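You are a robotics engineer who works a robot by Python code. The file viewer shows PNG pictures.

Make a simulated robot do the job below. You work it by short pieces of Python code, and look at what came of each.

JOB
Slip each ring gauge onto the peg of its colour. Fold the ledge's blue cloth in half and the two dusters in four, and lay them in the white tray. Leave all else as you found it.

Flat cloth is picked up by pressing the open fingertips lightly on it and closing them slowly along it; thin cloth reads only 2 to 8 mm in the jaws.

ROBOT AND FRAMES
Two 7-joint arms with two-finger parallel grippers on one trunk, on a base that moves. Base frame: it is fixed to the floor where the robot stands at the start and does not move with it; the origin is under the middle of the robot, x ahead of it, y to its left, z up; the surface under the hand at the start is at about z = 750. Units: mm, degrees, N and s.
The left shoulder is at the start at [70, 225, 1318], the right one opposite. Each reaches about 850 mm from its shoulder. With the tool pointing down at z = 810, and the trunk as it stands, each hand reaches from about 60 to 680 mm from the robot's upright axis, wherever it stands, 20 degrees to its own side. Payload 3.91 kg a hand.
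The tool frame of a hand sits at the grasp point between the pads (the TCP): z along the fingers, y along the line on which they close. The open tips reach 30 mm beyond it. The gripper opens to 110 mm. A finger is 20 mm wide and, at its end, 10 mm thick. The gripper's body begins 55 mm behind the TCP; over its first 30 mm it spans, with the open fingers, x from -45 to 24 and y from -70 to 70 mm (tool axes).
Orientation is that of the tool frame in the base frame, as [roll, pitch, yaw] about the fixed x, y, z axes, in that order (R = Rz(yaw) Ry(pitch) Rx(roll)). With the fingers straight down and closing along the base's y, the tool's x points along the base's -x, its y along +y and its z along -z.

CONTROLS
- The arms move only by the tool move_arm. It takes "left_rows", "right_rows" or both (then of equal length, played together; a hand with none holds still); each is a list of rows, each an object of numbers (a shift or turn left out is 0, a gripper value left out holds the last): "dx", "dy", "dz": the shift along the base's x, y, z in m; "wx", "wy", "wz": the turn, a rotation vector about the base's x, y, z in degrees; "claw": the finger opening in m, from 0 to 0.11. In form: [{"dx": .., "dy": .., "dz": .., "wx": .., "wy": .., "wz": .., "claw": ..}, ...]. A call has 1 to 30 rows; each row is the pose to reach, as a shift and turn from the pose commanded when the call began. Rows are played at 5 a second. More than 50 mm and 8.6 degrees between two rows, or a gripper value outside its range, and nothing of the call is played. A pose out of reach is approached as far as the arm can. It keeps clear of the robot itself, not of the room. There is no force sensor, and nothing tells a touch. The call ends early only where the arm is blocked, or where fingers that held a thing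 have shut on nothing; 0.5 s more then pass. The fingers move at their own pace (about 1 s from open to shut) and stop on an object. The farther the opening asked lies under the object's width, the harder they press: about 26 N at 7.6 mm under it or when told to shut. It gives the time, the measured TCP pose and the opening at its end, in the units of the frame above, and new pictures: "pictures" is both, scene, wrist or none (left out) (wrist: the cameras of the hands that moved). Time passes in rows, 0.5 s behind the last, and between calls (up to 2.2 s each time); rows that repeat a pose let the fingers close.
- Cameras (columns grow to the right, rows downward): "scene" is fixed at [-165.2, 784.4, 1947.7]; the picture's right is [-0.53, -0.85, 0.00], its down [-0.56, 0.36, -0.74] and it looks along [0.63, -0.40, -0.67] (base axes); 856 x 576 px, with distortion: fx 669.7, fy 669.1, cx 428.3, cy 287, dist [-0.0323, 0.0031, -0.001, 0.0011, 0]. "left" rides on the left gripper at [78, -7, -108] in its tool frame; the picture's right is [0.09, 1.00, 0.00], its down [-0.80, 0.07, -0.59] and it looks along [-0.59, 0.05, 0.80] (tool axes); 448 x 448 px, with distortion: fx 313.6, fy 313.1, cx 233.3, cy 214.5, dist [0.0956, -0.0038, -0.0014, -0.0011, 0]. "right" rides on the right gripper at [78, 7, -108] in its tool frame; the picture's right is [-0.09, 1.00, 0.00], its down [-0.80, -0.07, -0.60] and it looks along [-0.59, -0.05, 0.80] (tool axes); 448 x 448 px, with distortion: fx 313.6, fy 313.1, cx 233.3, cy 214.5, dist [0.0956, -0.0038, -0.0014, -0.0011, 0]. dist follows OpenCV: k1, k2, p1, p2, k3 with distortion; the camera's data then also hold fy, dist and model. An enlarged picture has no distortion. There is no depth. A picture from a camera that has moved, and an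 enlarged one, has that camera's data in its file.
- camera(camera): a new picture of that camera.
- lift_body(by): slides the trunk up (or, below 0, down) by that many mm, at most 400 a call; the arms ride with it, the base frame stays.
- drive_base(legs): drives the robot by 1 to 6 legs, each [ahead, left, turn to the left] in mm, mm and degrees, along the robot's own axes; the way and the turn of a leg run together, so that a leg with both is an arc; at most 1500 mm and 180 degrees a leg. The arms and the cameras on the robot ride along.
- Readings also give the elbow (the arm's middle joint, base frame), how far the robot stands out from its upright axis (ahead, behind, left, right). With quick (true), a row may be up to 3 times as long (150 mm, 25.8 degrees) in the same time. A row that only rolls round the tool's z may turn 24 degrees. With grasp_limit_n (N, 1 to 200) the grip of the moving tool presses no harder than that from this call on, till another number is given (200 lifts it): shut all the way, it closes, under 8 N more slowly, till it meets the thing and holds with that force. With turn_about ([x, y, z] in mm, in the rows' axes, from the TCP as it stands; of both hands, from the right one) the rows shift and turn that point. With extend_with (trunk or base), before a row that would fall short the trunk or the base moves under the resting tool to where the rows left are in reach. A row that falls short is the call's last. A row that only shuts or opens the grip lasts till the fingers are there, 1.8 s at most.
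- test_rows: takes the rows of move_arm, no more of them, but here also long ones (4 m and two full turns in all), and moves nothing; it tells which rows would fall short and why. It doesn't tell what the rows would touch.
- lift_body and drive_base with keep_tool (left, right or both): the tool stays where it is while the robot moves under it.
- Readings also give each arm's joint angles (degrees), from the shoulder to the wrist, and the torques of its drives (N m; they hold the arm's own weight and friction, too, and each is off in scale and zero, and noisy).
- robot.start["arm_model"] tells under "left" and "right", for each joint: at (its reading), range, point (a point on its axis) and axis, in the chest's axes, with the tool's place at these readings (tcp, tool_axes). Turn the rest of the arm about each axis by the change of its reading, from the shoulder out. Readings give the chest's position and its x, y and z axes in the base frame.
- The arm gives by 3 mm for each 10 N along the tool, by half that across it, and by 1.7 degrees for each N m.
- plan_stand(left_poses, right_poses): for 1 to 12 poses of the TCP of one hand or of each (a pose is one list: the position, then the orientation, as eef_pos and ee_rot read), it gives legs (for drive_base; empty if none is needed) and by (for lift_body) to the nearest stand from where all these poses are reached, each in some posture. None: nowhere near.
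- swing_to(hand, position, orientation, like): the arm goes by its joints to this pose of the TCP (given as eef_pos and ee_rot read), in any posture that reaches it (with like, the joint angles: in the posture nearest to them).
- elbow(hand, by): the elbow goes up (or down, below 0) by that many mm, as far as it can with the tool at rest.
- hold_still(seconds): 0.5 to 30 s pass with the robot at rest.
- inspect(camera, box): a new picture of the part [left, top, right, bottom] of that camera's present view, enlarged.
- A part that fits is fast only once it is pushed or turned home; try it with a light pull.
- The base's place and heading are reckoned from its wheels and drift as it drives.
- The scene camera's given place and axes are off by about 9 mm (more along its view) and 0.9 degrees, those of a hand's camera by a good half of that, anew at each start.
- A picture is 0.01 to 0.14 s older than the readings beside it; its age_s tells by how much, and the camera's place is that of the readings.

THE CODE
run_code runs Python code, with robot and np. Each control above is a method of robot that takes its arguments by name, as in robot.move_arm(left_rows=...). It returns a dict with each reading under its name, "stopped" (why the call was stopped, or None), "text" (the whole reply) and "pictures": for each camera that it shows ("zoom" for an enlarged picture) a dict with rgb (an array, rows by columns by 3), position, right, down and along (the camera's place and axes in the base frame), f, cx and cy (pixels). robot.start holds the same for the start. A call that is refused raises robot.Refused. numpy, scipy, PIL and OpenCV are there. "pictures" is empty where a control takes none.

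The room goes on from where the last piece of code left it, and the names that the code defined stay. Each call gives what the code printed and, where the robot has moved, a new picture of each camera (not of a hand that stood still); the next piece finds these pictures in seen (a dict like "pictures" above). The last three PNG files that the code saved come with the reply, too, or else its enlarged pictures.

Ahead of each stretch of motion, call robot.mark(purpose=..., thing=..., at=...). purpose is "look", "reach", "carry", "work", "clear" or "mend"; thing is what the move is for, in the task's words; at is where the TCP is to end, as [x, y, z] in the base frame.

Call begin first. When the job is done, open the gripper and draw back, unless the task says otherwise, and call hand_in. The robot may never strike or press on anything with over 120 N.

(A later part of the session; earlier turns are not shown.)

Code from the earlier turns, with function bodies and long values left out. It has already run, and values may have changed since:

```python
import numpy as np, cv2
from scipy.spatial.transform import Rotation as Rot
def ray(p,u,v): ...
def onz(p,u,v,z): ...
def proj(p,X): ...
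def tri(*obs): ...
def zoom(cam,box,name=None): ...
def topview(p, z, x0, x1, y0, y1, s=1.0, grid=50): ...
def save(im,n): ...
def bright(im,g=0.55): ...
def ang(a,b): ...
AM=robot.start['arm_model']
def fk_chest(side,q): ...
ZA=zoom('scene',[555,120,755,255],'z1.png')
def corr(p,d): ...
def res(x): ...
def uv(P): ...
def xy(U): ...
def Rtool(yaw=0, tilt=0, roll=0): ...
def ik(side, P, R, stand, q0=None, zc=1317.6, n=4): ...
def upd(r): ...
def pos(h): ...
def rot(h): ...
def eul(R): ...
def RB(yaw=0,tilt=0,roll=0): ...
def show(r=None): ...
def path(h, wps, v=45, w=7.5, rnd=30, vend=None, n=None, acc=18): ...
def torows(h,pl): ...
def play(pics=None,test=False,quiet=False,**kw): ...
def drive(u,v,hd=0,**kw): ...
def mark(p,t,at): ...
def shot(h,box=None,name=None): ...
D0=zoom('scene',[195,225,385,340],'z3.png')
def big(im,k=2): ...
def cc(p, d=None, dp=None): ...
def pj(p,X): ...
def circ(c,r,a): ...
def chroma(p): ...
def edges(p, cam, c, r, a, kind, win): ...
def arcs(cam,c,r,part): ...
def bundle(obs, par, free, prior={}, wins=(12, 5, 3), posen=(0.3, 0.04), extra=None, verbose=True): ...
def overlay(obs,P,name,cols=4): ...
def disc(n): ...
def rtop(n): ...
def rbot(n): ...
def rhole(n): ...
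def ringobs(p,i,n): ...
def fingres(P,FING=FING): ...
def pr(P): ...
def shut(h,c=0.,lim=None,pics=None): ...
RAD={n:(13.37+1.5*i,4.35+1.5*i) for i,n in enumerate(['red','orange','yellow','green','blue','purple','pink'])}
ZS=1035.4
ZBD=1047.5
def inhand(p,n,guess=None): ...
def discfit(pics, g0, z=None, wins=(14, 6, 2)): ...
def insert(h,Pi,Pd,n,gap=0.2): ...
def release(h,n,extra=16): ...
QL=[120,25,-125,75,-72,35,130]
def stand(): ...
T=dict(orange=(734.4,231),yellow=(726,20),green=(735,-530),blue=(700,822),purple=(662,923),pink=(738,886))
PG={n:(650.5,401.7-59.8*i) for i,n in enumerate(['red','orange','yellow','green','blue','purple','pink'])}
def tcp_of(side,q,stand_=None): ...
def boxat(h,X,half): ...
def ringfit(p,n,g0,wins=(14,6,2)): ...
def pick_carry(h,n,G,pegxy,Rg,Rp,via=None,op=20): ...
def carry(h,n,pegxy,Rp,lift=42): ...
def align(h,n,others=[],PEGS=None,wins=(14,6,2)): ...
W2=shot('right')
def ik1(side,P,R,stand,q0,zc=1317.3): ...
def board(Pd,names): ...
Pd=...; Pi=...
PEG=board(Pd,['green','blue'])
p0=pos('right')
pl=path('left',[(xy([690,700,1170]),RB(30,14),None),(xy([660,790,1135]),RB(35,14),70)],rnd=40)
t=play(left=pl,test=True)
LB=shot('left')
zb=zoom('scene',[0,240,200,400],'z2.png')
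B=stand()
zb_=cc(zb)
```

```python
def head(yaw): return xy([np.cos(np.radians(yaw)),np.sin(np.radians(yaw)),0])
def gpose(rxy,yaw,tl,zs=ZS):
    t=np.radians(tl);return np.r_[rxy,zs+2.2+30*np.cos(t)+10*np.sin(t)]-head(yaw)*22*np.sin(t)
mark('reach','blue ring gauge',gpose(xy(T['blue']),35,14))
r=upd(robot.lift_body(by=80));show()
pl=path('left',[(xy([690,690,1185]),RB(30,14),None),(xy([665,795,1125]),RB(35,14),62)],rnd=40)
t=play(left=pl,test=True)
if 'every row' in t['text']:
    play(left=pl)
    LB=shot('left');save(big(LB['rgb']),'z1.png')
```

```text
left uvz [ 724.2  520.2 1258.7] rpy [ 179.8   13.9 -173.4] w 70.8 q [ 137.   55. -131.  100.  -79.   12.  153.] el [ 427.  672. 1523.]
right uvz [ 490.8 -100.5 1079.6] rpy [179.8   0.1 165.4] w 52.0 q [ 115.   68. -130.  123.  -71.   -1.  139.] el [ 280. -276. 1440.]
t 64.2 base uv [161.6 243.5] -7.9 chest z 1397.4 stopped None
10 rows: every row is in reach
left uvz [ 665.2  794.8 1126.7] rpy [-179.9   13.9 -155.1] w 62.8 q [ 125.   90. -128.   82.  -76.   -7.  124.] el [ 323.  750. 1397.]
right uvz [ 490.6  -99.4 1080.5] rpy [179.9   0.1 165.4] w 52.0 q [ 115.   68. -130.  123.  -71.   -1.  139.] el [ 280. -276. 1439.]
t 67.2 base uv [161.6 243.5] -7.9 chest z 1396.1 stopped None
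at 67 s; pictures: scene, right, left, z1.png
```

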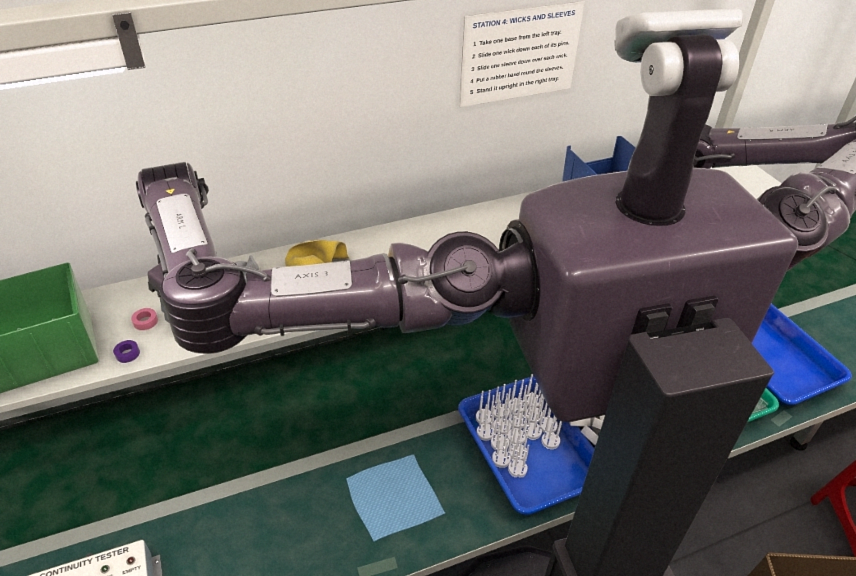

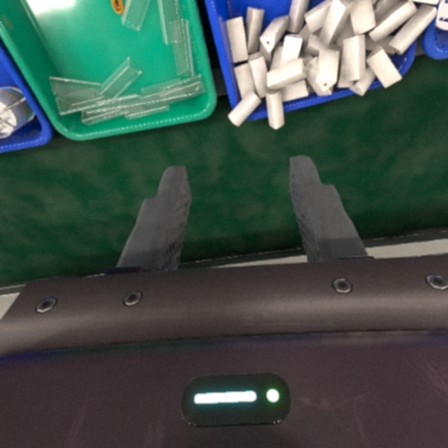

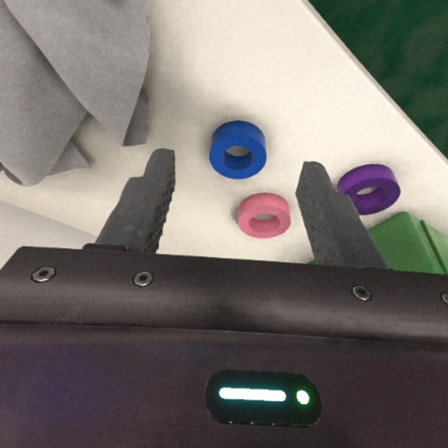

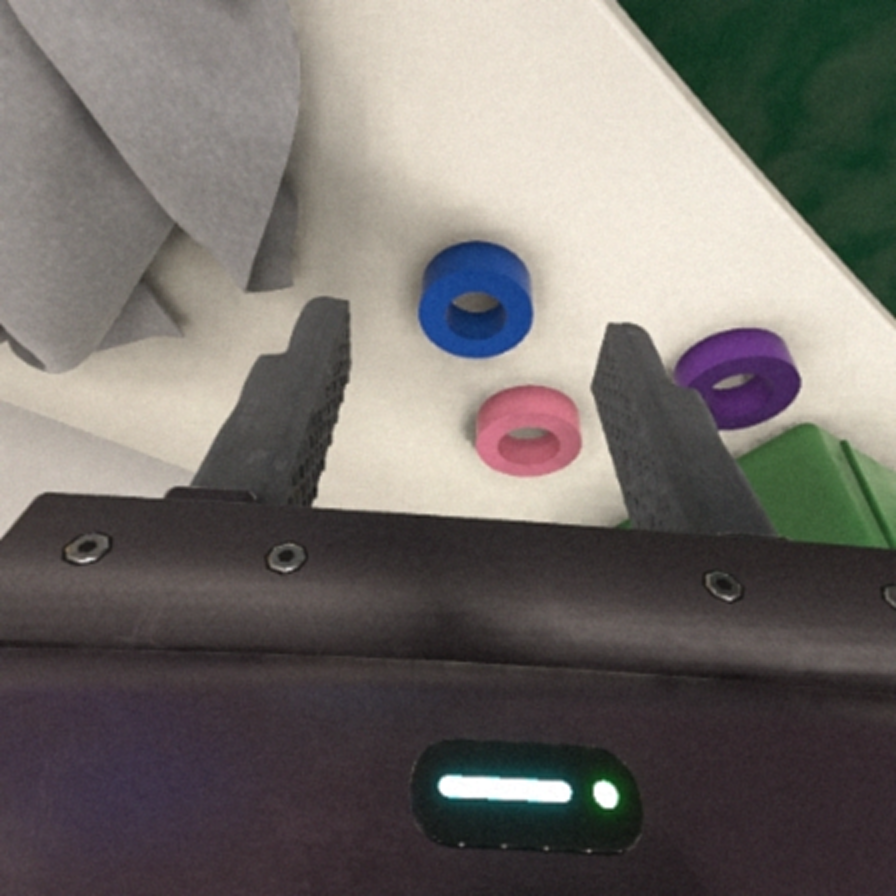

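```python
cB=cc(LB);RG={}
for n,q in dict(blue=(238,157),pink=(264,220),purple=(369,195)).items():
    g0=onz(cB,*q,1050.4);p=boxat('left',g0-[0,0,7],32);Pr,o=ringfit(p,n,g0,wins=(10,5,2));RG[n]=(Pr['ring'+n],Pr['zs'][0]);print(n,uv(RG[n][0]),RG[n][1])
print('bin corner',uv(onz(cB,404,211,1035.4)),'duster corner',uv(onz(cB,146,143,1037)),uv(onz(cB,124,146,1050)))
LBg=shot('left',[0,0,200,200])
LOC={}
def pick_t(n,yaw,tl,op=16,via=None):
    G=gpose(RG[n][0],yaw,tl,RG[n][1])
    if pick_carry('left',n,G,None,RB(yaw,tl),None,via=via,op=op):
        LOC[n]=rot('left').T@(np.r_[RG[n][0],RG[n][1]+14.97]-pos('left'));print('local',LOC[n]);return True
def carry_t(n,yaw0,yaw,tl):
    R=RB(yaw,tl);H=np.r_[PEG[n],ZBD+24+11+14.97]-R@LOC[n];p0=pos('left')
    mark('carry',n+' ring gauge',H-[0,0,35])
    pl=path('left',[(p0+[0,0,30],None,None),(xy([640,760,1135]),RB(yaw0*0.6,tl),None),(xy([625,450,1135]),RB(-10,tl),None),(H+xy([-3,40,8]),R,None),(H,None,None)],rnd=40,v=48,w=8.2)
    t=play(left=pl,test=True)
    if 'every row' in t['text']: play(left=pl);return True
def align_t(n,others):
    h='left';c0=pos(h)+rot(h)@LOC[n]
    pr_=boxat(h,c0-[0,0,6],RAD[n][0]+8)
    pics=[(boxat(h,np.r_[PEG[m],ZBD],40),m) for m in [n]+others]
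    Pi,oi=inhand(pr_,n,c0);Pd,od=discfit(pics,PEG,wins=(12,6,2));pr(Pi);pr(Pd)
    overlay(oi+od,dict(Pi,**{k:v for k,v in Pd.items() if k!='_cams'},_cams=Pi['_cams']+Pd['_cams']),'z1.png')
    print('ring in tool',pr_['R'].T@(Pi['c']-pr_['tcp']),'err',Pd['peg'+n]-Pi['c'][:2]-Pi['t']/2)
    return Pi,Pd
if pick_t('blue',35,14) and carry_t('blue',35,-25,14):
    Pi,Pd=align_t('blue',['purple'])
```

```text
n,med: [(37, 0.02), (29, 0.02), (72, 0.03)]
blue [695.6 818.2] 1035.3948813166826
n,med: [(36, 0.02), (27, 0.03), (64, 0.03)]
pink [735.1 881.6] 1035.3646993788702
n,med: [(24, 0.02), (28, 0.02), (22, 0.07)]
purple [660.6 918.6] 1035.3582716130281
bin corner [ 657.8  972.  1035.4] duster corner [ 736.2  768.5 1037. ] [ 737.   756.1 1050. ]
4 rows: every row is in reach
aim [ 819.9  685.6 1069.1] got [ 819.   685.3 1069.2]
left width 37.5 stopped None
local [-1.  -0.6 19.6]
18 rows: every row is in reach
left uvz [ 646.3  162.6 1115.2] rpy [-180.    14.3  144.8] w 37.5 q [ 101.   14. -107.   96.  -68.   -4.  155.] el [ 556.  469. 1447.]
right uvz [ 490.  -101.5 1079.7] rpy [179.8   0.1 165.4] w 52.0 q [ 115.   68. -129.  123.  -71.   -2.  139.] el [ 279. -277. 1438.]
t 74.5 base uv [161.6 243.5] -7.9 chest z 1396.8 stopped None
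n,med: [(37, 0.03), (72, 0.03), (29, 0.03)]
n,med: [(52, 0.03), (46, 0.04)]
{'c': [668.8, 47.42, 1096.44], 't': [0.02, -0.03]}
{'pegblue': [668.41, 45.49], 'pegpurple': [657.96, -13.43], 'zb': [1047.22], 'rd': [26.43]}
ring in tool [-0.3  0.2 19.4] err [-0.4 -1.9]
at 75 s; pictures: scene, left, z1.png
```

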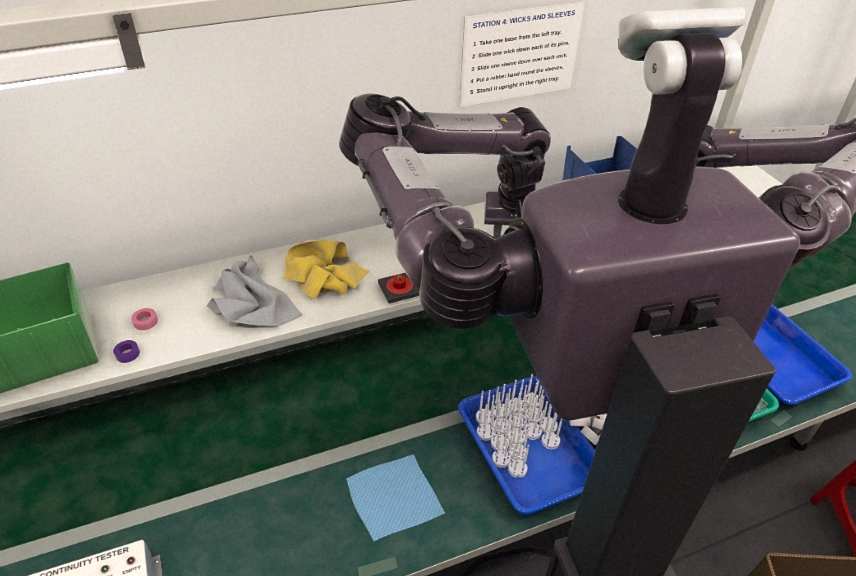

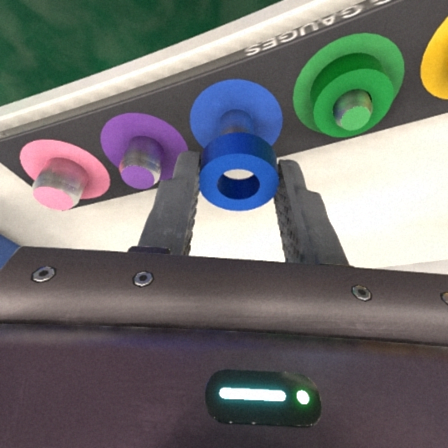

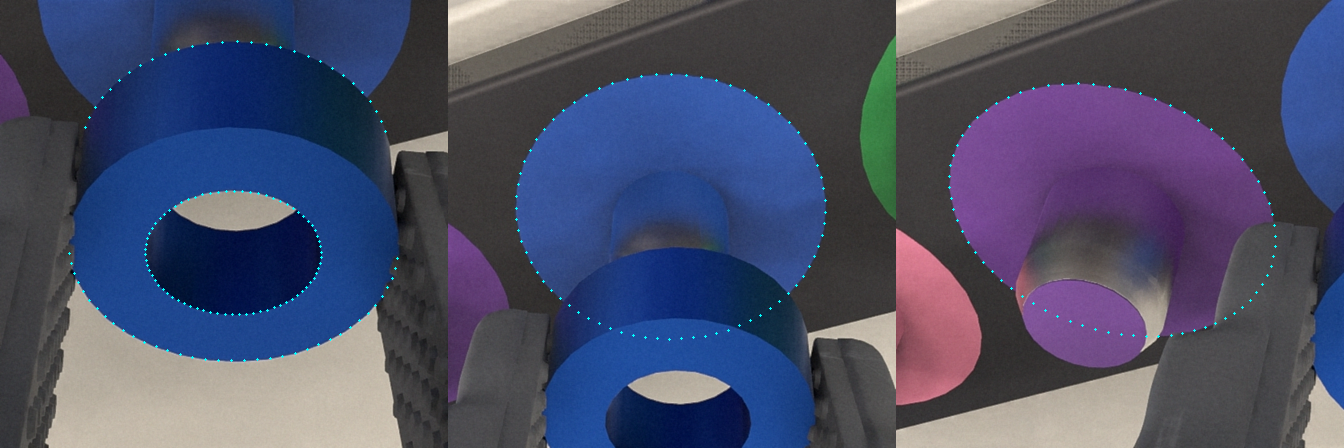

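```python
PEG=board(Pd,['blue','purple'])
r=insert('left',Pi,Pd,'blue')
V5=shot('left',[163,100,303,240],'z1.png')
```

```text
board dir 10.062360073551632
corr [-0.4 -1.9] down 34.045880205897944
left uvz [ 646.6  160.8 1081.4] rpy [-179.9   14.3  144.9] w 37.5 q [  97.   13. -109.   94.  -66.   -7.  154.] el [ 559.  463. 1427.]
right uvz [ 489.9 -101.6 1079.7] rpy [179.8   0.1 165.4] w 52.0 q [ 115.   68. -129.  123.  -71.   -2.  139.] el [ 279. -277. 1438.]
t 76.4 base uv [161.6 243.5] -7.9 chest z 1396.9 stopped None
aim [ 664.1   48.3 1081.2] got [ 664.5   48.4 1081.4]
at 76 s; pictures: scene, left, z1.png
```

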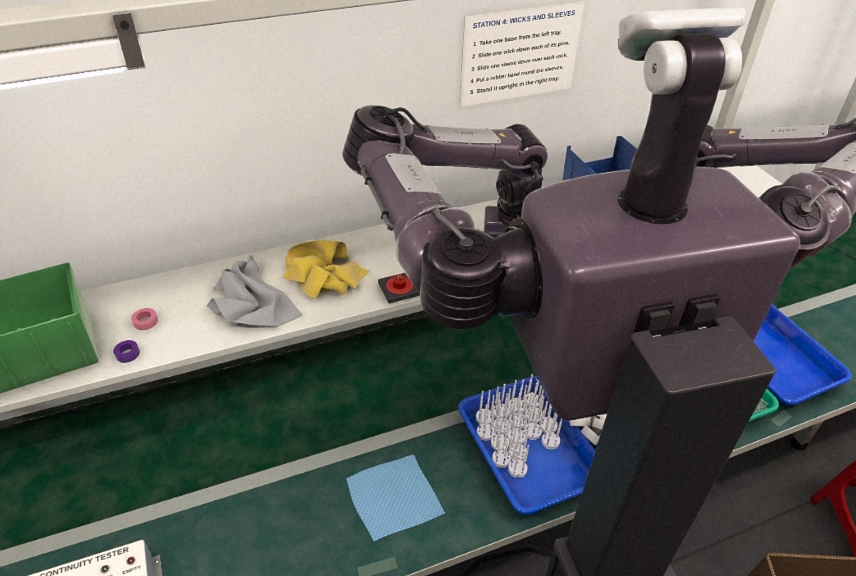

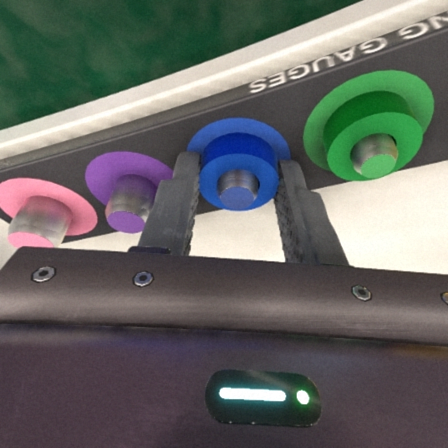

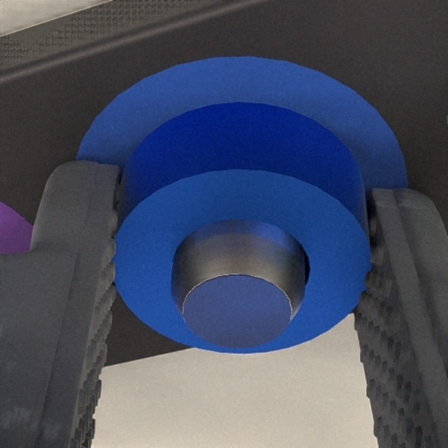

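```python
release('left','blue',14)
def goto_t(n,yaw,tl,op=16):
    G=gpose(RG[n][0],yaw,tl,RG[n][1]);p0=pos('left');mark('reach',n+' ring gauge',G)
    Hh=G-head(yaw)*25+[0,0,45]
    pl=path('left',[(p0+[0,0,42],None,None),(xy([630,450,1138]),RB(0,tl),None),(xy([640,740,1140]),RB(yaw*0.7,tl),None),(Hh,RB(yaw,tl),2*RAD[n][0]+op)],rnd=35,v=48,w=8.2)
    t=play(left=pl,test=True)
    if 'every row' not in t['text']: return
    play(left=pl)
    p=boxat('left',np.r_[RG[n][0],1043],32);Pr,o=ringfit(p,n,RG[n][0],wins=(10,5,2));print(n,Pr['ring'+n]-RG[n][0],Pr['zs']);RG[n]=(Pr['ring'+n],Pr['zs'][0]);overlay(o,Pr,'z1.png');return True
ok=goto_t('purple',60,18)
```

```text
left width 52.5 stopped None
19 rows: every row is in reach
left uvz [ 645.2  890.6 1114. ] rpy [ 179.8   17.9 -130. ] w 56.5 q [ 100.   89. -105.   68.  -73.  -11.  136.] el [ 325.  749. 1395.]
right uvz [ 490.4  -99.3 1080.3] rpy [179.9   0.1 165.4] w 52.0 q [ 115.   68. -129.  123.  -71.   -1.  139.] el [ 279. -277. 1437.]
t 82.0 base uv [161.6 243.5] -7.9 chest z 1395.7 stopped None
n,med: [(37, 0.02), (31, 0.03), (12, 0.04)]
purple [-0.3  1.1] [1035.5]
at 82 s; pictures: scene, left, z1.png
```

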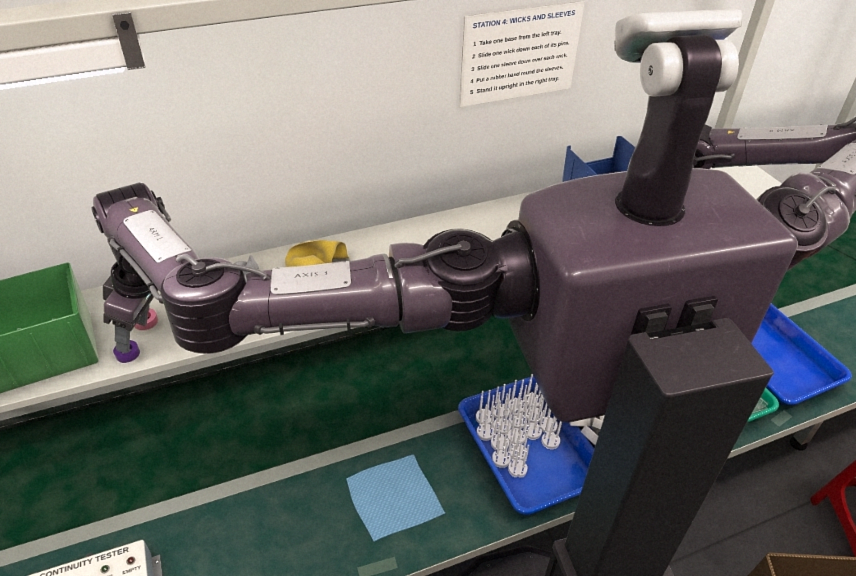

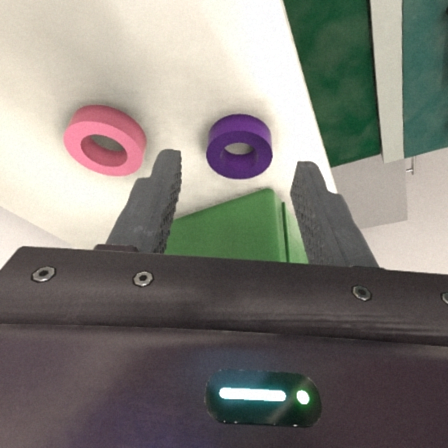

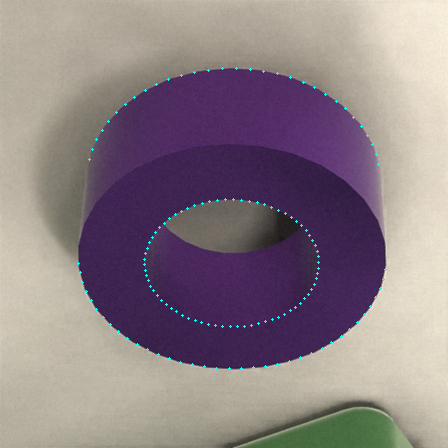

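```python
p=boxat('left',np.r_[RG['pink'][0],1043],34);Pr,o=ringfit(p,'pink',RG['pink'][0],wins=(10,5,2));RG['pink']=(Pr['ringpink'],Pr['zs'][0]);print(uv(RG['pink'][0]))
if pick_t('purple',60,18) and carry_t('purple',60,-35,18):
    Pi,Pd=align_t('purple',['pink'])
```

```text
n,med: [(37, 0.02), (16, 0.04), (72, 0.02)]
[734.7 882.7]
4 rows: every row is in reach
aim [ 802.6  788.6 1069.3] got [ 801.8  788.  1069.5]
left width 41.0 stopped None
local [-1.3  0.  20.4]
20 rows: every row is in reach
left uvz [ 644.1  102.7 1116.6] rpy [180.   18.1 135.4] w 41.0 q [  95.    8. -100.   90.  -70.  -10.  145.] el [ 559.  434. 1419.]
right uvz [ 489.9 -101.5 1079.7] rpy [179.8   0.1 165.4] w 52.0 q [ 115.   68. -129.  124.  -71.   -1.  139.] el [ 278. -277. 1437.]
t 89.7 base uv [161.6 243.5] -7.9 chest z 1395.2 stopped None
n,med: [(37, 0.03), (72, 0.02), (26, 0.02)]
n,med: [(51, 0.03), (43, 0.03)]
{'c': [657.61, -13.06, 1097.5], 't': [-0.09, 0.06]}
{'pegpurple': [658.17, -13.69], 'pegpink': [647.69, -72.59], 'zb': [1047.51], 'rd': [26.43]}
ring in tool [-0.8  0.5 20.4] err [ 0.6 -0.7]
at 90 s; pictures: scene, left, z1.png
```

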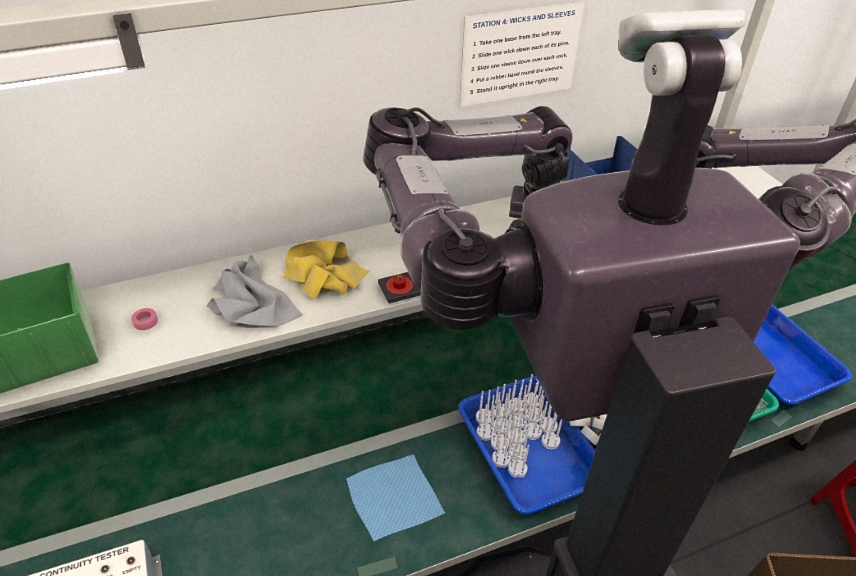

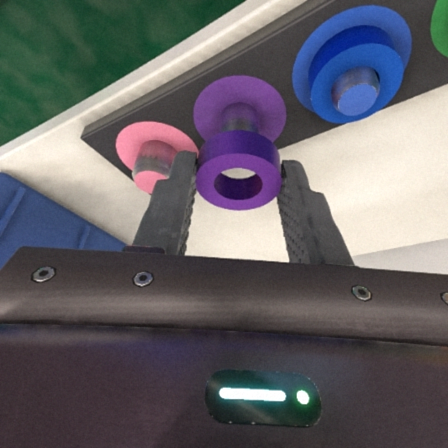

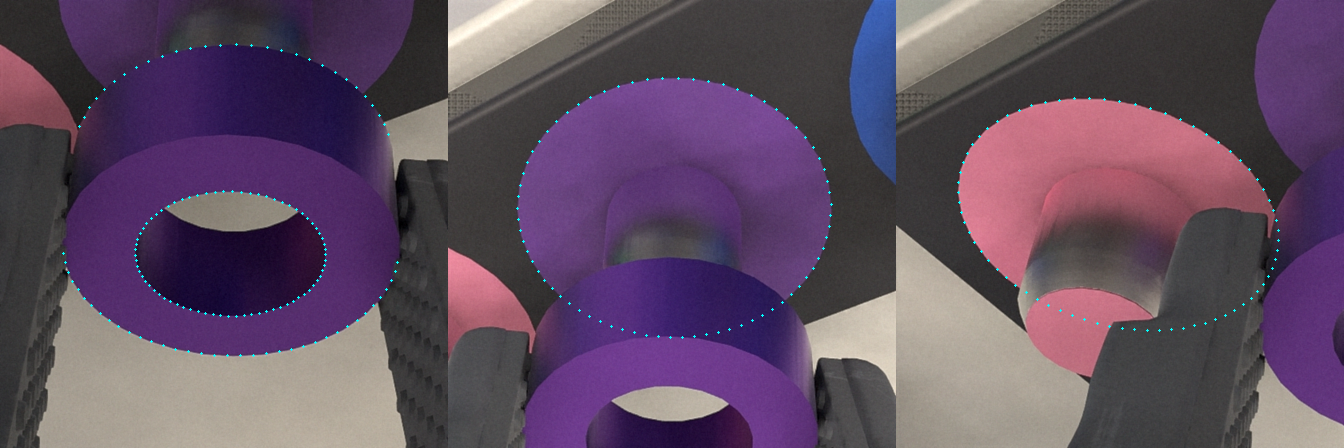

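```python
PEG=board(Pd,['purple','pink'])
r=insert('left',Pi,Pd,'purple')
V5=shot('left',[163,100,303,240],'z1.png')
```

```text
board dir 10.08270066730685
corr [ 0.6 -0.7] down 34.819961482843425
left uvz [ 645.   102.6 1081.5] rpy [180.   18.1 135.4] w 41.0 q [  92.    7. -103.   88.  -66.  -13.  143.] el [ 560.  432. 1399.]
right uvz [ 490.  -101.7 1079.6] rpy [179.8   0.1 165.4] w 52.0 q [ 115.   68. -129.  124.  -71.   -1.  139.] el [ 278. -277. 1437.]
t 91.6 base uv [161.6 243.5] -7.9 chest z 1395.2 stopped None
aim [ 652.8   -9.1 1081.8] got [ 653.    -8.7 1081.5]
at 92 s; pictures: scene, left, z1.png
```

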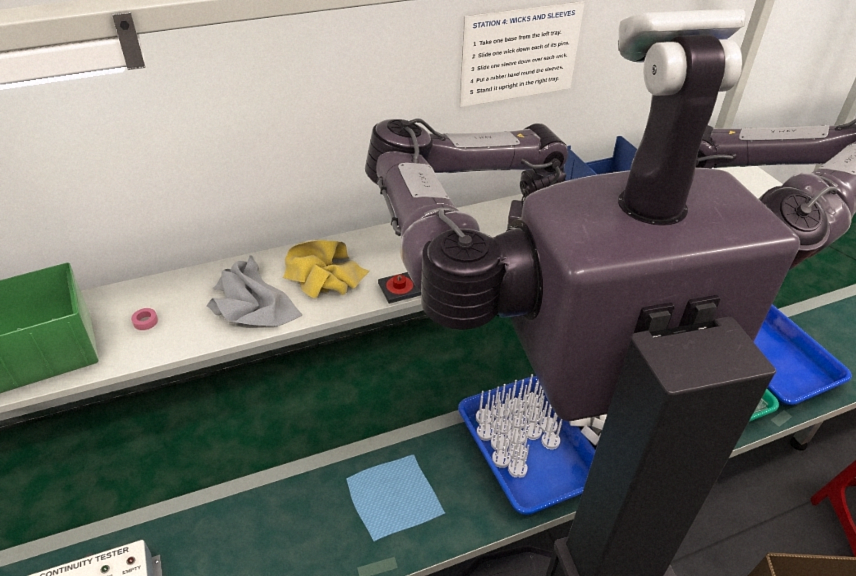

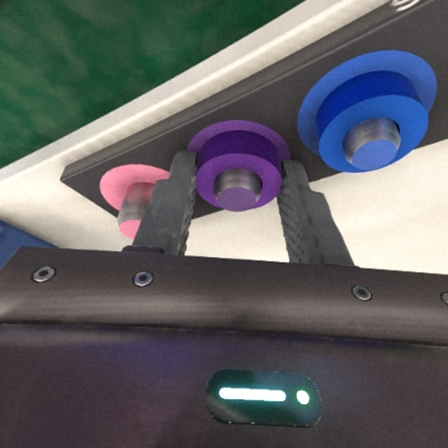

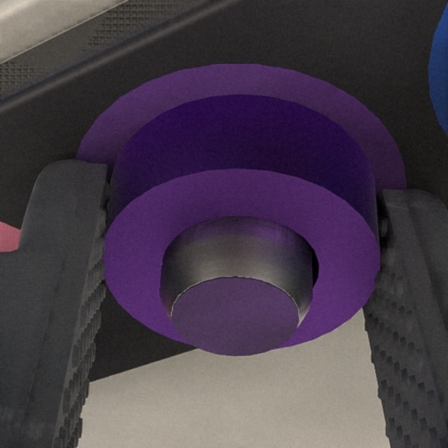

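```python
release('left','purple',14)
def carry_t(n,yaw0,yaw,tl):
    R=RB(yaw,tl);H=np.r_[PEG[n],ZBD+24+11+14.97]-R@LOC[n];p0=pos('left')
    mark('carry',n+' ring gauge',H-[0,0,35])
    pl=path('left',[(p0+xy([-10,-8,45]),None,None),(xy([640,760,1138]),RB(yaw0*0.6,tl),None),(xy([625,450,1135]),RB(-10,tl),None),(H+xy([-3,40,8]),R,None),(H,None,None)],rnd=40,v=48,w=8.2)
    t=play(left=pl,test=True)
    if 'every row' in t['text']: play(left=pl);return True
if goto_t('pink',55,16) and pick_t('pink',55,16) and carry_t('pink',55,-42,16):
    Pi,Pd=align_t('pink',['purple'])
```

```text
left width 56.0 stopped None
20 rows: every row is in reach
left uvz [ 716.4  857.5 1114.2] rpy [ 179.7   16.1 -135.1] w 59.0 q [  97.   75. -107.   56.  -71.   -4.  134.] el [ 397.  724. 1405.]
right uvz [ 490.1  -99.4 1080.3] rpy [179.9   0.1 165.4] w 52.0 q [ 114.   68. -129.  123.  -71.   -2.  139.] el [ 279. -277. 1439.]
t 97.6 base uv [161.6 243.5] -7.9 chest z 1398.6 stopped None
n,med: [(37, 0.02), (30, 0.03), (63, 0.02)]
pink [ 0.2 -0.1] [1035.4]
4 rows: every row is in reach
aim [ 870.1  740.4 1069.2] got [ 869.9  739.8 1069.4]
left width 44.0 stopped None
local [-0.8  0.4 20.1]
22 rows: every row is in reach
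left uvz [ 645.5   42.3 1116.1] rpy [180.   15.8 128.7] w 44.0 q [  97.   -4. -103.   75.  -68.   -2.  137.] el [ 548.  372. 1426.]
right uvz [ 490.  -101.8 1079.6] rpy [179.7   0.1 165.4] w 52.0 q [ 114.   68. -129.  124.  -72.   -2.  139.] el [ 279. -277. 1436.]
t 105.6 base uv [161.6 243.5] -7.9 chest z 1395.2 stopped None
n,med: [(38, 0.04), (72, 0.03), (27, 0.03)]
n,med: [(48, 0.03), (44, 0.04)]
{'c': [647.18, -72.47, 1096.55], 't': [-0.12, 0.12]}
{'pegpink': [647.56, -72.82], 'pegpurple': [658.02, -13.93], 'zb': [1047.26], 'rd': [26.43]}
ring in tool [-0.2  0.4 20.4] err [ 0.4 -0.4]
at 106 s; pictures: scene, left, z1.png
```

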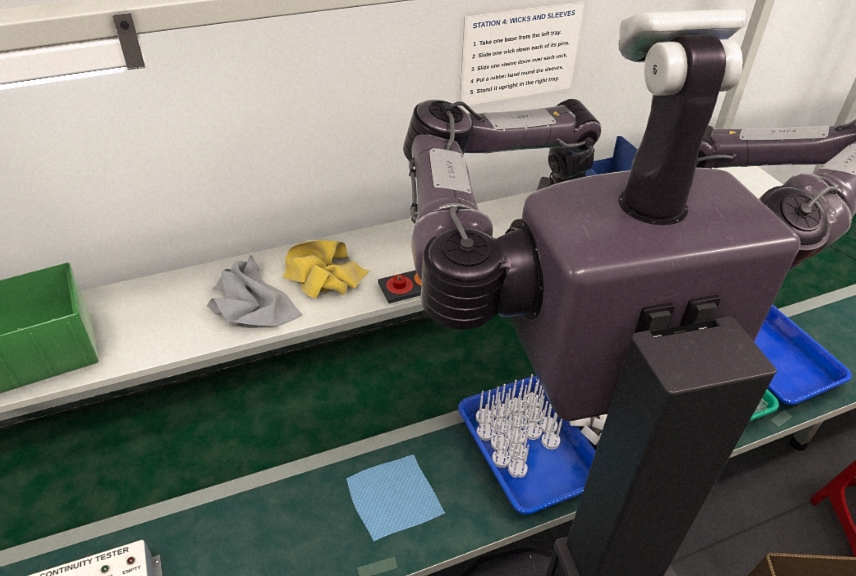

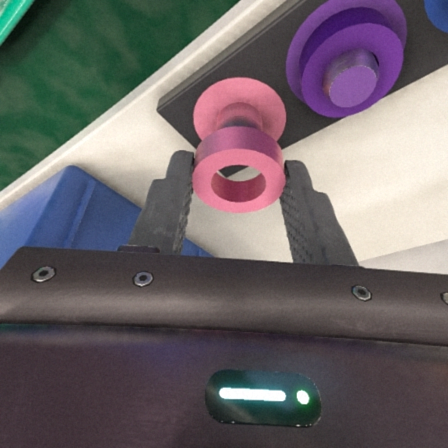

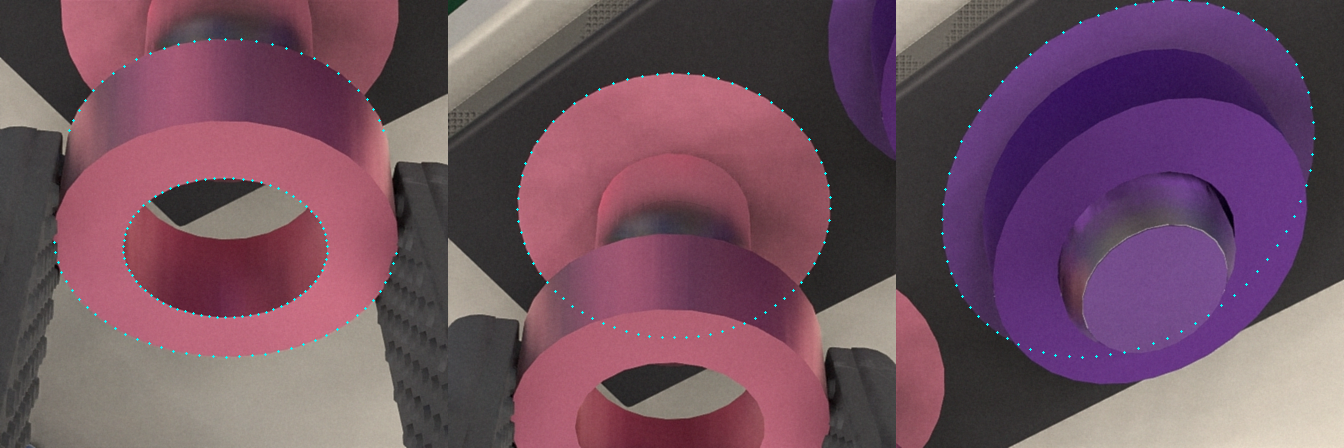

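```python
r=insert('left',Pi,Pd,'pink')
V5=shot('left',[163,100,303,240],'z1.png')
C0=zoom('scene',[330,435,460,555],'z2.png')
```

```text
corr [ 0.4 -0.4] down 34.111407087467384
left uvz [ 645.8   42.2 1081.6] rpy [180.   15.9 128.7] w 44.0 q [  93.   -5. -105.   73.  -65.   -4.  136.] el [ 548.  369. 1406.]
right uvz [ 490.1 -101.8 1079.6] rpy [179.8   0.1 165.4] w 52.0 q [ 114.   68. -129.  124.  -72.   -2.  139.] el [ 279. -277. 1436.]
t 107.6 base uv [161.6 243.5] -7.9 chest z 1395.2 stopped None
aim [ 643.7  -68.6 1082. ] got [ 643.6  -68.3 1081.6]
at 108 s; pictures: scene, left, z1.png, z2.png
```

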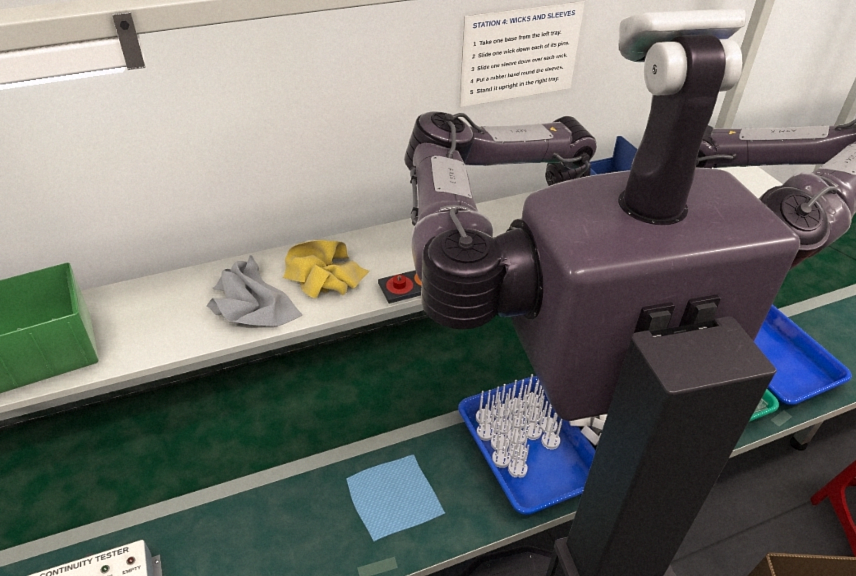

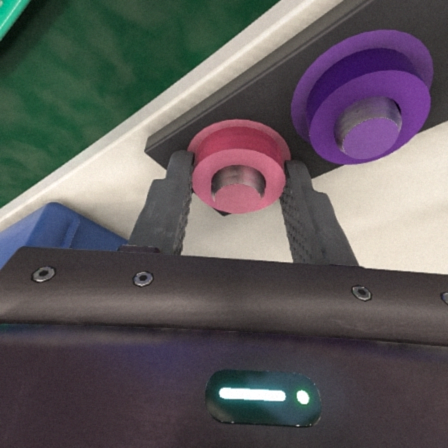

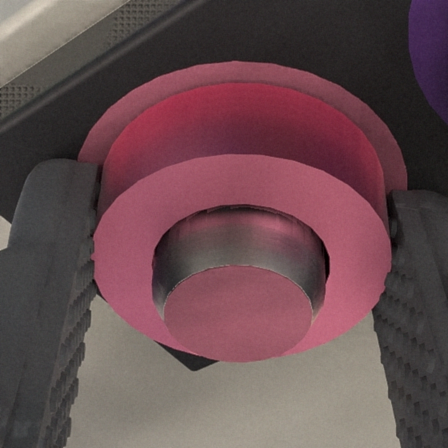

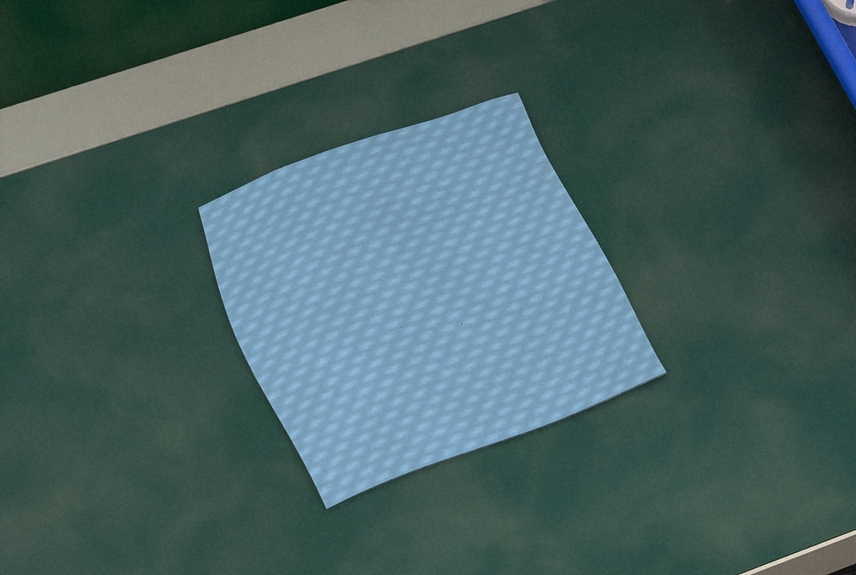

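```python
cD=cc(D0)
pts=[((485,433),1037),((430,462),1037),((380,482),1040),((300,478),1048),((230,472),1048),((170,464),1045),((135,438),1055),((85,357),1075),((50,393),1055)]
X=np.array([uv(onz(cD,*q,z)) for q,z in pts]);print(X,np.linalg.norm(np.diff(X,axis=0),axis=1).sum())
cC=cc(C0)
for q in [(199,208),(518,93),(666,373),(327,508)]: print(uv(onz(cC,*q,752)))
cW=cc(W2)
print('tray FR rim',tri((cW,233,128),(cc(ZA),791,305)), uv(tri((cW,233,128),(cc(ZA),791,305))[0]))
cA=cc(ZA)
for q in [(791,305),(505,385),(560,140)]: print(uv(onz(cA,*q,1068)))
save(big(W2['rgb']),'z1.png');TZ=zoom('scene',[640,130,800,240],'z2.png')
```

```text
[[ 648.3  603.3 1037. ]
 [ 639.3  629.2 1037. ]
 [ 631.9  651.8 1040. ]
 [ 637.7  683.  1048. ]
 [ 651.4  709.5 1048. ]
 [ 668.   732.  1045. ]
 [ 677.9  743.  1055. ]
 [ 712.4  754.6 1075. ]
 [ 717.9  772.2 1055. ]] 228.67414645923878
[451.4 592.5 752. ]
[456.4 445.6 752. ]
[309.9 436.4 752. ]
[304.6 583.5 752. ]
tray FR rim (array([ 569.3, -557.2, 1071.9]), [1.5, 1.5]) [ 655.8 -452.2 1071.9]
[ 661.8 -457.3 1068. ]
[ 653.7 -257.7 1068. ]
[ 853.  -448.1 1068. ]
at 108 s; pictures: z1.png, z2.png
```

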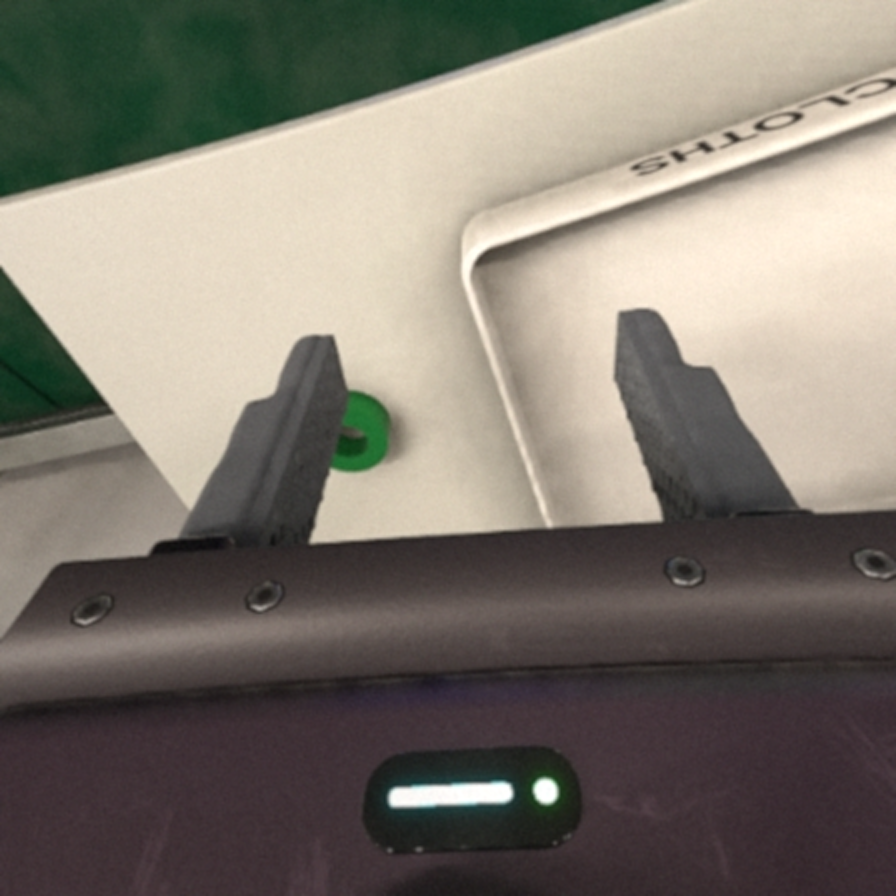

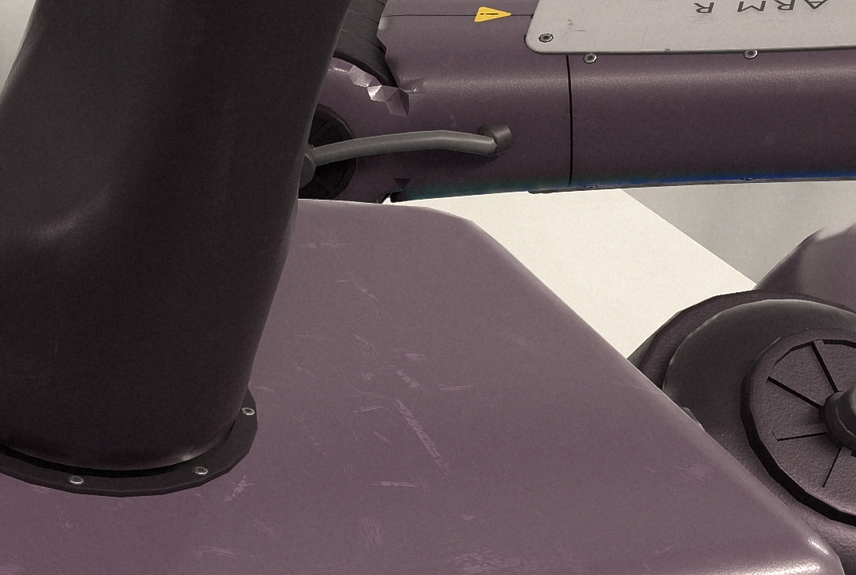

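```python
def _prep(side):
    m=AM[side];ax=np.array(m['axis'],float);ax/=np.linalg.norm(ax,axis=1)[:,None]
    K=np.array([[[0,-a[2],a[1]],[a[2],0,-a[0]],[-a[1],a[0],0]] for a in ax])
    return ax,np.array(m['point'],float),K,K@K,np.array(m['at'],float),np.array(m['tcp'],float),np.array(m['tool_axes'],float).T,np.array(m['range'],float)
PRE={s:_prep(s) for s in['left','right']}
def fkb(side,Q):
    ax,pt,K,K2,at,tcp,Ra,rg=PRE[side];N=len(Q);R=np.tile(np.eye(3),(N,1,1));t=np.zeros((N,3));A=[];Pp=[]
    for i in range(7):
        A.append(R@ax[i]);Pp.append(R@pt[i]+t);a=np.radians(Q[:,i]-at[i])[:,None,None]
        Ri=np.eye(3)+np.sin(a)*K[i]+(1-np.cos(a))*K2[i]
        t=t+np.einsum('nij,nj->ni',R,pt[i]-Ri@pt[i]);R=R@Ri
    return R@tcp+t,R@Ra,np.stack(A,1),np.stack(Pp,1)
def ikb(side,Pw,Rw,st,Q0,zc,it=80,mg=2):
    Rb=Rot.from_euler('z',st[2],degrees=True).as_matrix();o=np.array([st[0],st[1],zc])
    Pc=(np.array(Pw,float)-o)@Rb-[4.6,.5,0];Rc=Rb.T@Rw;rg=PRE[side][7];Q=np.array(np.broadcast_to(Q0,(len(Pc),7)),float);lo,hi=rg[:,0]+mg,rg[:,1]-mg
    for k in range(it):
        p,R,A,Pp=fkb(side,Q);e=np.concatenate([Pc-p,Rot.from_matrix(Rc@R.transpose(0,2,1)).as_rotvec()*250],1)
        J=np.concatenate([np.cross(A,p[:,None]-Pp),A*250],2).transpose(0,2,1)
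        n=np.linalg.norm(e,axis=1,keepdims=True);es=e*np.minimum(1,60/np.maximum(n,1e-9));W=np.ones((len(Q),7))
        for _ in range(2):
            Jw=J*W[:,None,:];dq=np.degrees(np.einsum('nji,nj->ni',Jw,np.linalg.solve(Jw@Jw.transpose(0,2,1)+200*np.eye(6),es[...,None])[...,0]))
            W=W*~(((Q<=lo+1e-6)&(dq<0))|((Q>=hi-1e-6)&(dq>0)))
        Q=np.clip(Q+dq,lo,hi)
    return n[:,0],Q,(Pp+[4.6,.5,0])@Rb.T+o
def rmap(side,st,z,R,zc,us=range(500,210,-40),vs=range(760,330,-40),seeds=([90,30,-100,90,-50,0,130],[40,30,-50,90,-30,-30,100],[0,50,-20,90,-50,-10,60])):
    Pw=np.array([[u,v,z] for u in us for v in vs]);res=[ikb(side,Pw,R,st,s,zc)[0] for s in seeds];E=np.min(res,0).reshape(len(us),len(vs))
    return [''.join('#' if e<1 else '.' for e in row) for row in E]
for st in [(150,235,45),(80,235,45),(80,235,60),(150,235,60)]:
  for zc in [1250]:
    print(st,zc,'  (rows u=500..220, cols v=760..360)  left / right at z=785, then z=1000')
    M=[rmap(s,st,z,Rtool(y),zc) for z in [785,1000] for s,y in[('left',st[2]-20),('right',st[2]+20)]]
    for r_ in zip(*M): print('   '.join(r_))
```

```text
(150, 235, 45) 1250   (rows u=500..220, cols v=760..360)  left / right at z=785, then z=1000
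###########   ..#########   ##########.   ..#########
###########   ..#########   #########..   ..#########
###########   ..#########   ########...   ..#######..
###########   ...########   #######....   ..#####....
###########   ...########   #######....   ...###.....
###########   ....#######   #######....   ...##......
###########   ....#######   ######.....   ....#......
###########   ....#######   #####......   ...........
(80, 235, 45) 1250   (rows u=500..220, cols v=760..360)  left / right at z=785, then z=1000
.########..   ..#########   .#########.   ..#########
###########   ..#########   ###########   ..#########
###########   ..#########   ##########.   ..#########
###########   ..#########   #########..   ..#########
###########   ..#########   ########...   ..######...
###########   ...########   #######....   ...####....
###########   ...########   #######....   ...###.....
###########   ....#######   #######....   ....#......
(80, 235, 60) 1250   (rows u=500..220, cols v=760..360)  left / right at z=785, then z=1000
...........   .##########   ...........   ###########
...........   ###########   ...........   ##########.
.#########.   ###########   .#######...   ##########.
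###########   ###########   ########...   #########..
###########   ###########   #######....   #########..
###########   ###########   #######....   ########...
###########   .##########   ######.....   .#####.....
###########   .##########   ######.....   .#####.....
(150, 235, 60) 1250   (rows u=500..220, cols v=760..360)  left / right at z=785, then z=1000
.######....   ###########   .#######...   ##########.
###########   ###########   ########...   #########..
###########   ###########   #######....   #########..
###########   ###########   #######....   ########...
###########   ###########   ######.....   #######....
###########   .##########   ######.....   .#####.....
###########   ..#########   ######.....   .####......
###########   ...########   ######.....   ..###......
at 108 s; pictures: none, as the robot has not moved
```

```python
release('left','pink',14)
p0=pos('left');mark('clear','pink ring gauge',xy([630,330,1135]))
pl=path('left',[(p0+[0,0,45],None,None),(xy([630,330,1135]),RB(-15,5),None)],rnd=25)
pr_=path('right',[(xy([450,120,1030]),RB(20),80)],v=30)
t=play(left=pl,right=pr_,test=True)
if 'every row' in t['text']:
    play(left=pl,right=pr_)
    PV=shot('left');save(big(PV['rgb']),'z1.png')
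```

```text
left width 59.0 stopped None
10 rows: every row is in reach
left uvz [ 630.4  330.1 1134.9] rpy [-179.7    5.3  155.4] w 59.0 q [ 110.   40. -114.  113.  -72.    5.  155.] el [ 512.  601. 1472.]
right uvz [ 450.7  121.2 1029.9] rpy [ 179.9   -0.2 -170.1] w 80.0 q [  95.   25. -118.  126.  -66.  -11.  159.] el [ 457. -139. 1413.]
t 111.6 base uv [161.6 243.5] -7.9 chest z 1395.7 stopped None
at 112 s; pictures: scene, right, left, z1.png
```

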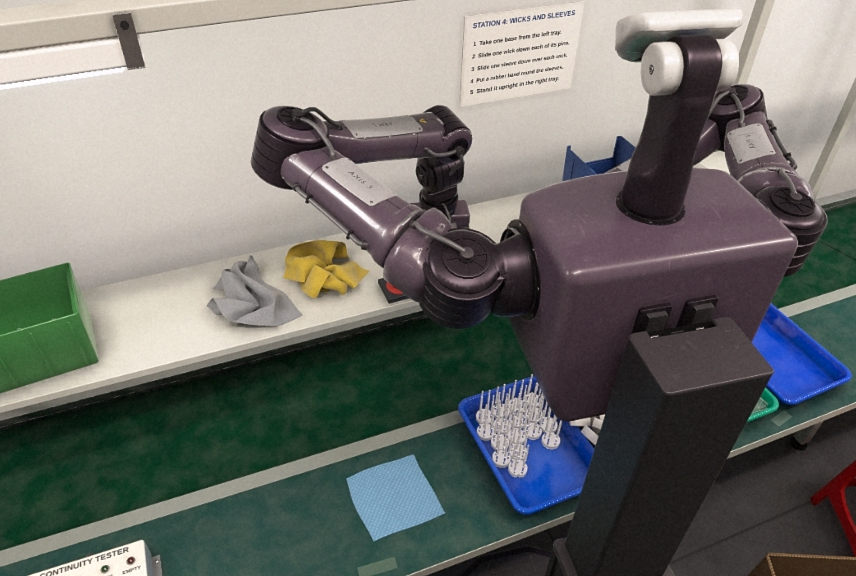

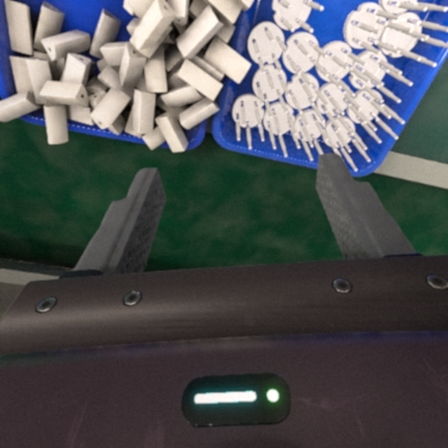

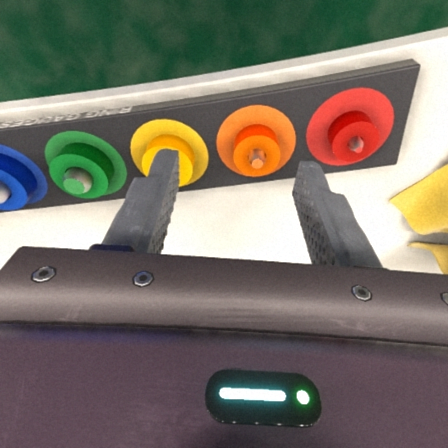

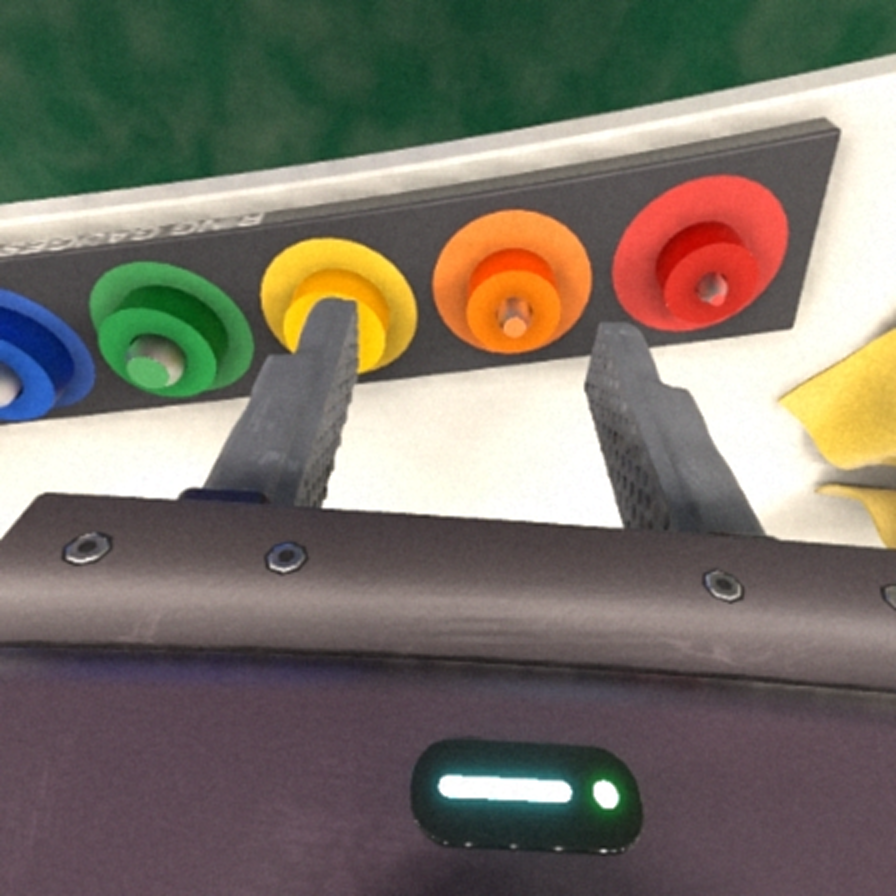

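```python
mark('reach','blue cloth',xy([380,514,782]))
r=drive(150,228,45)
if not r['stopped']:
    r=upd(robot.lift_body(by=-120));show()
    B1=shot('right');B1l=shot('left');save(np.hstack([big(B1['rgb']),big(B1l['rgb'])]),'z1.png')
```

```text
left uvz [ 352.   661.1 1135.4] rpy [-179.7    5.3 -150.2] w 59.0 q [ 110.   40. -114.  113.  -72.    5.  155.] el [  64.  723. 1472.]
right uvz [ 416.8  393.6 1030.1] rpy [ 179.9   -0.2 -115.7] w 80.0 q [  95.   25. -118.  126.  -66.  -10.  159.] el [ 633.  247. 1413.]
t 114.3 base uv [148.8 227.1] 46.2 chest z 1395.7 stopped None
left uvz [ 352.2  660.4 1016. ] rpy [-179.7    5.3 -150.2] w 59.0 q [ 110.   40. -114.  113.  -72.    5.  155.] el [  65.  724. 1353.]
right uvz [417.3 393.1 910.7] rpy [ 179.9   -0.2 -115.7] w 80.0 q [  95.   25. -118.  126.  -66.  -11.  159.] el [ 633.  247. 1293.]
t 116.4 base uv [148.8 227.1] 46.2 chest z 1276.9 stopped None
at 116 s; pictures: scene, right, left, z1.png
```

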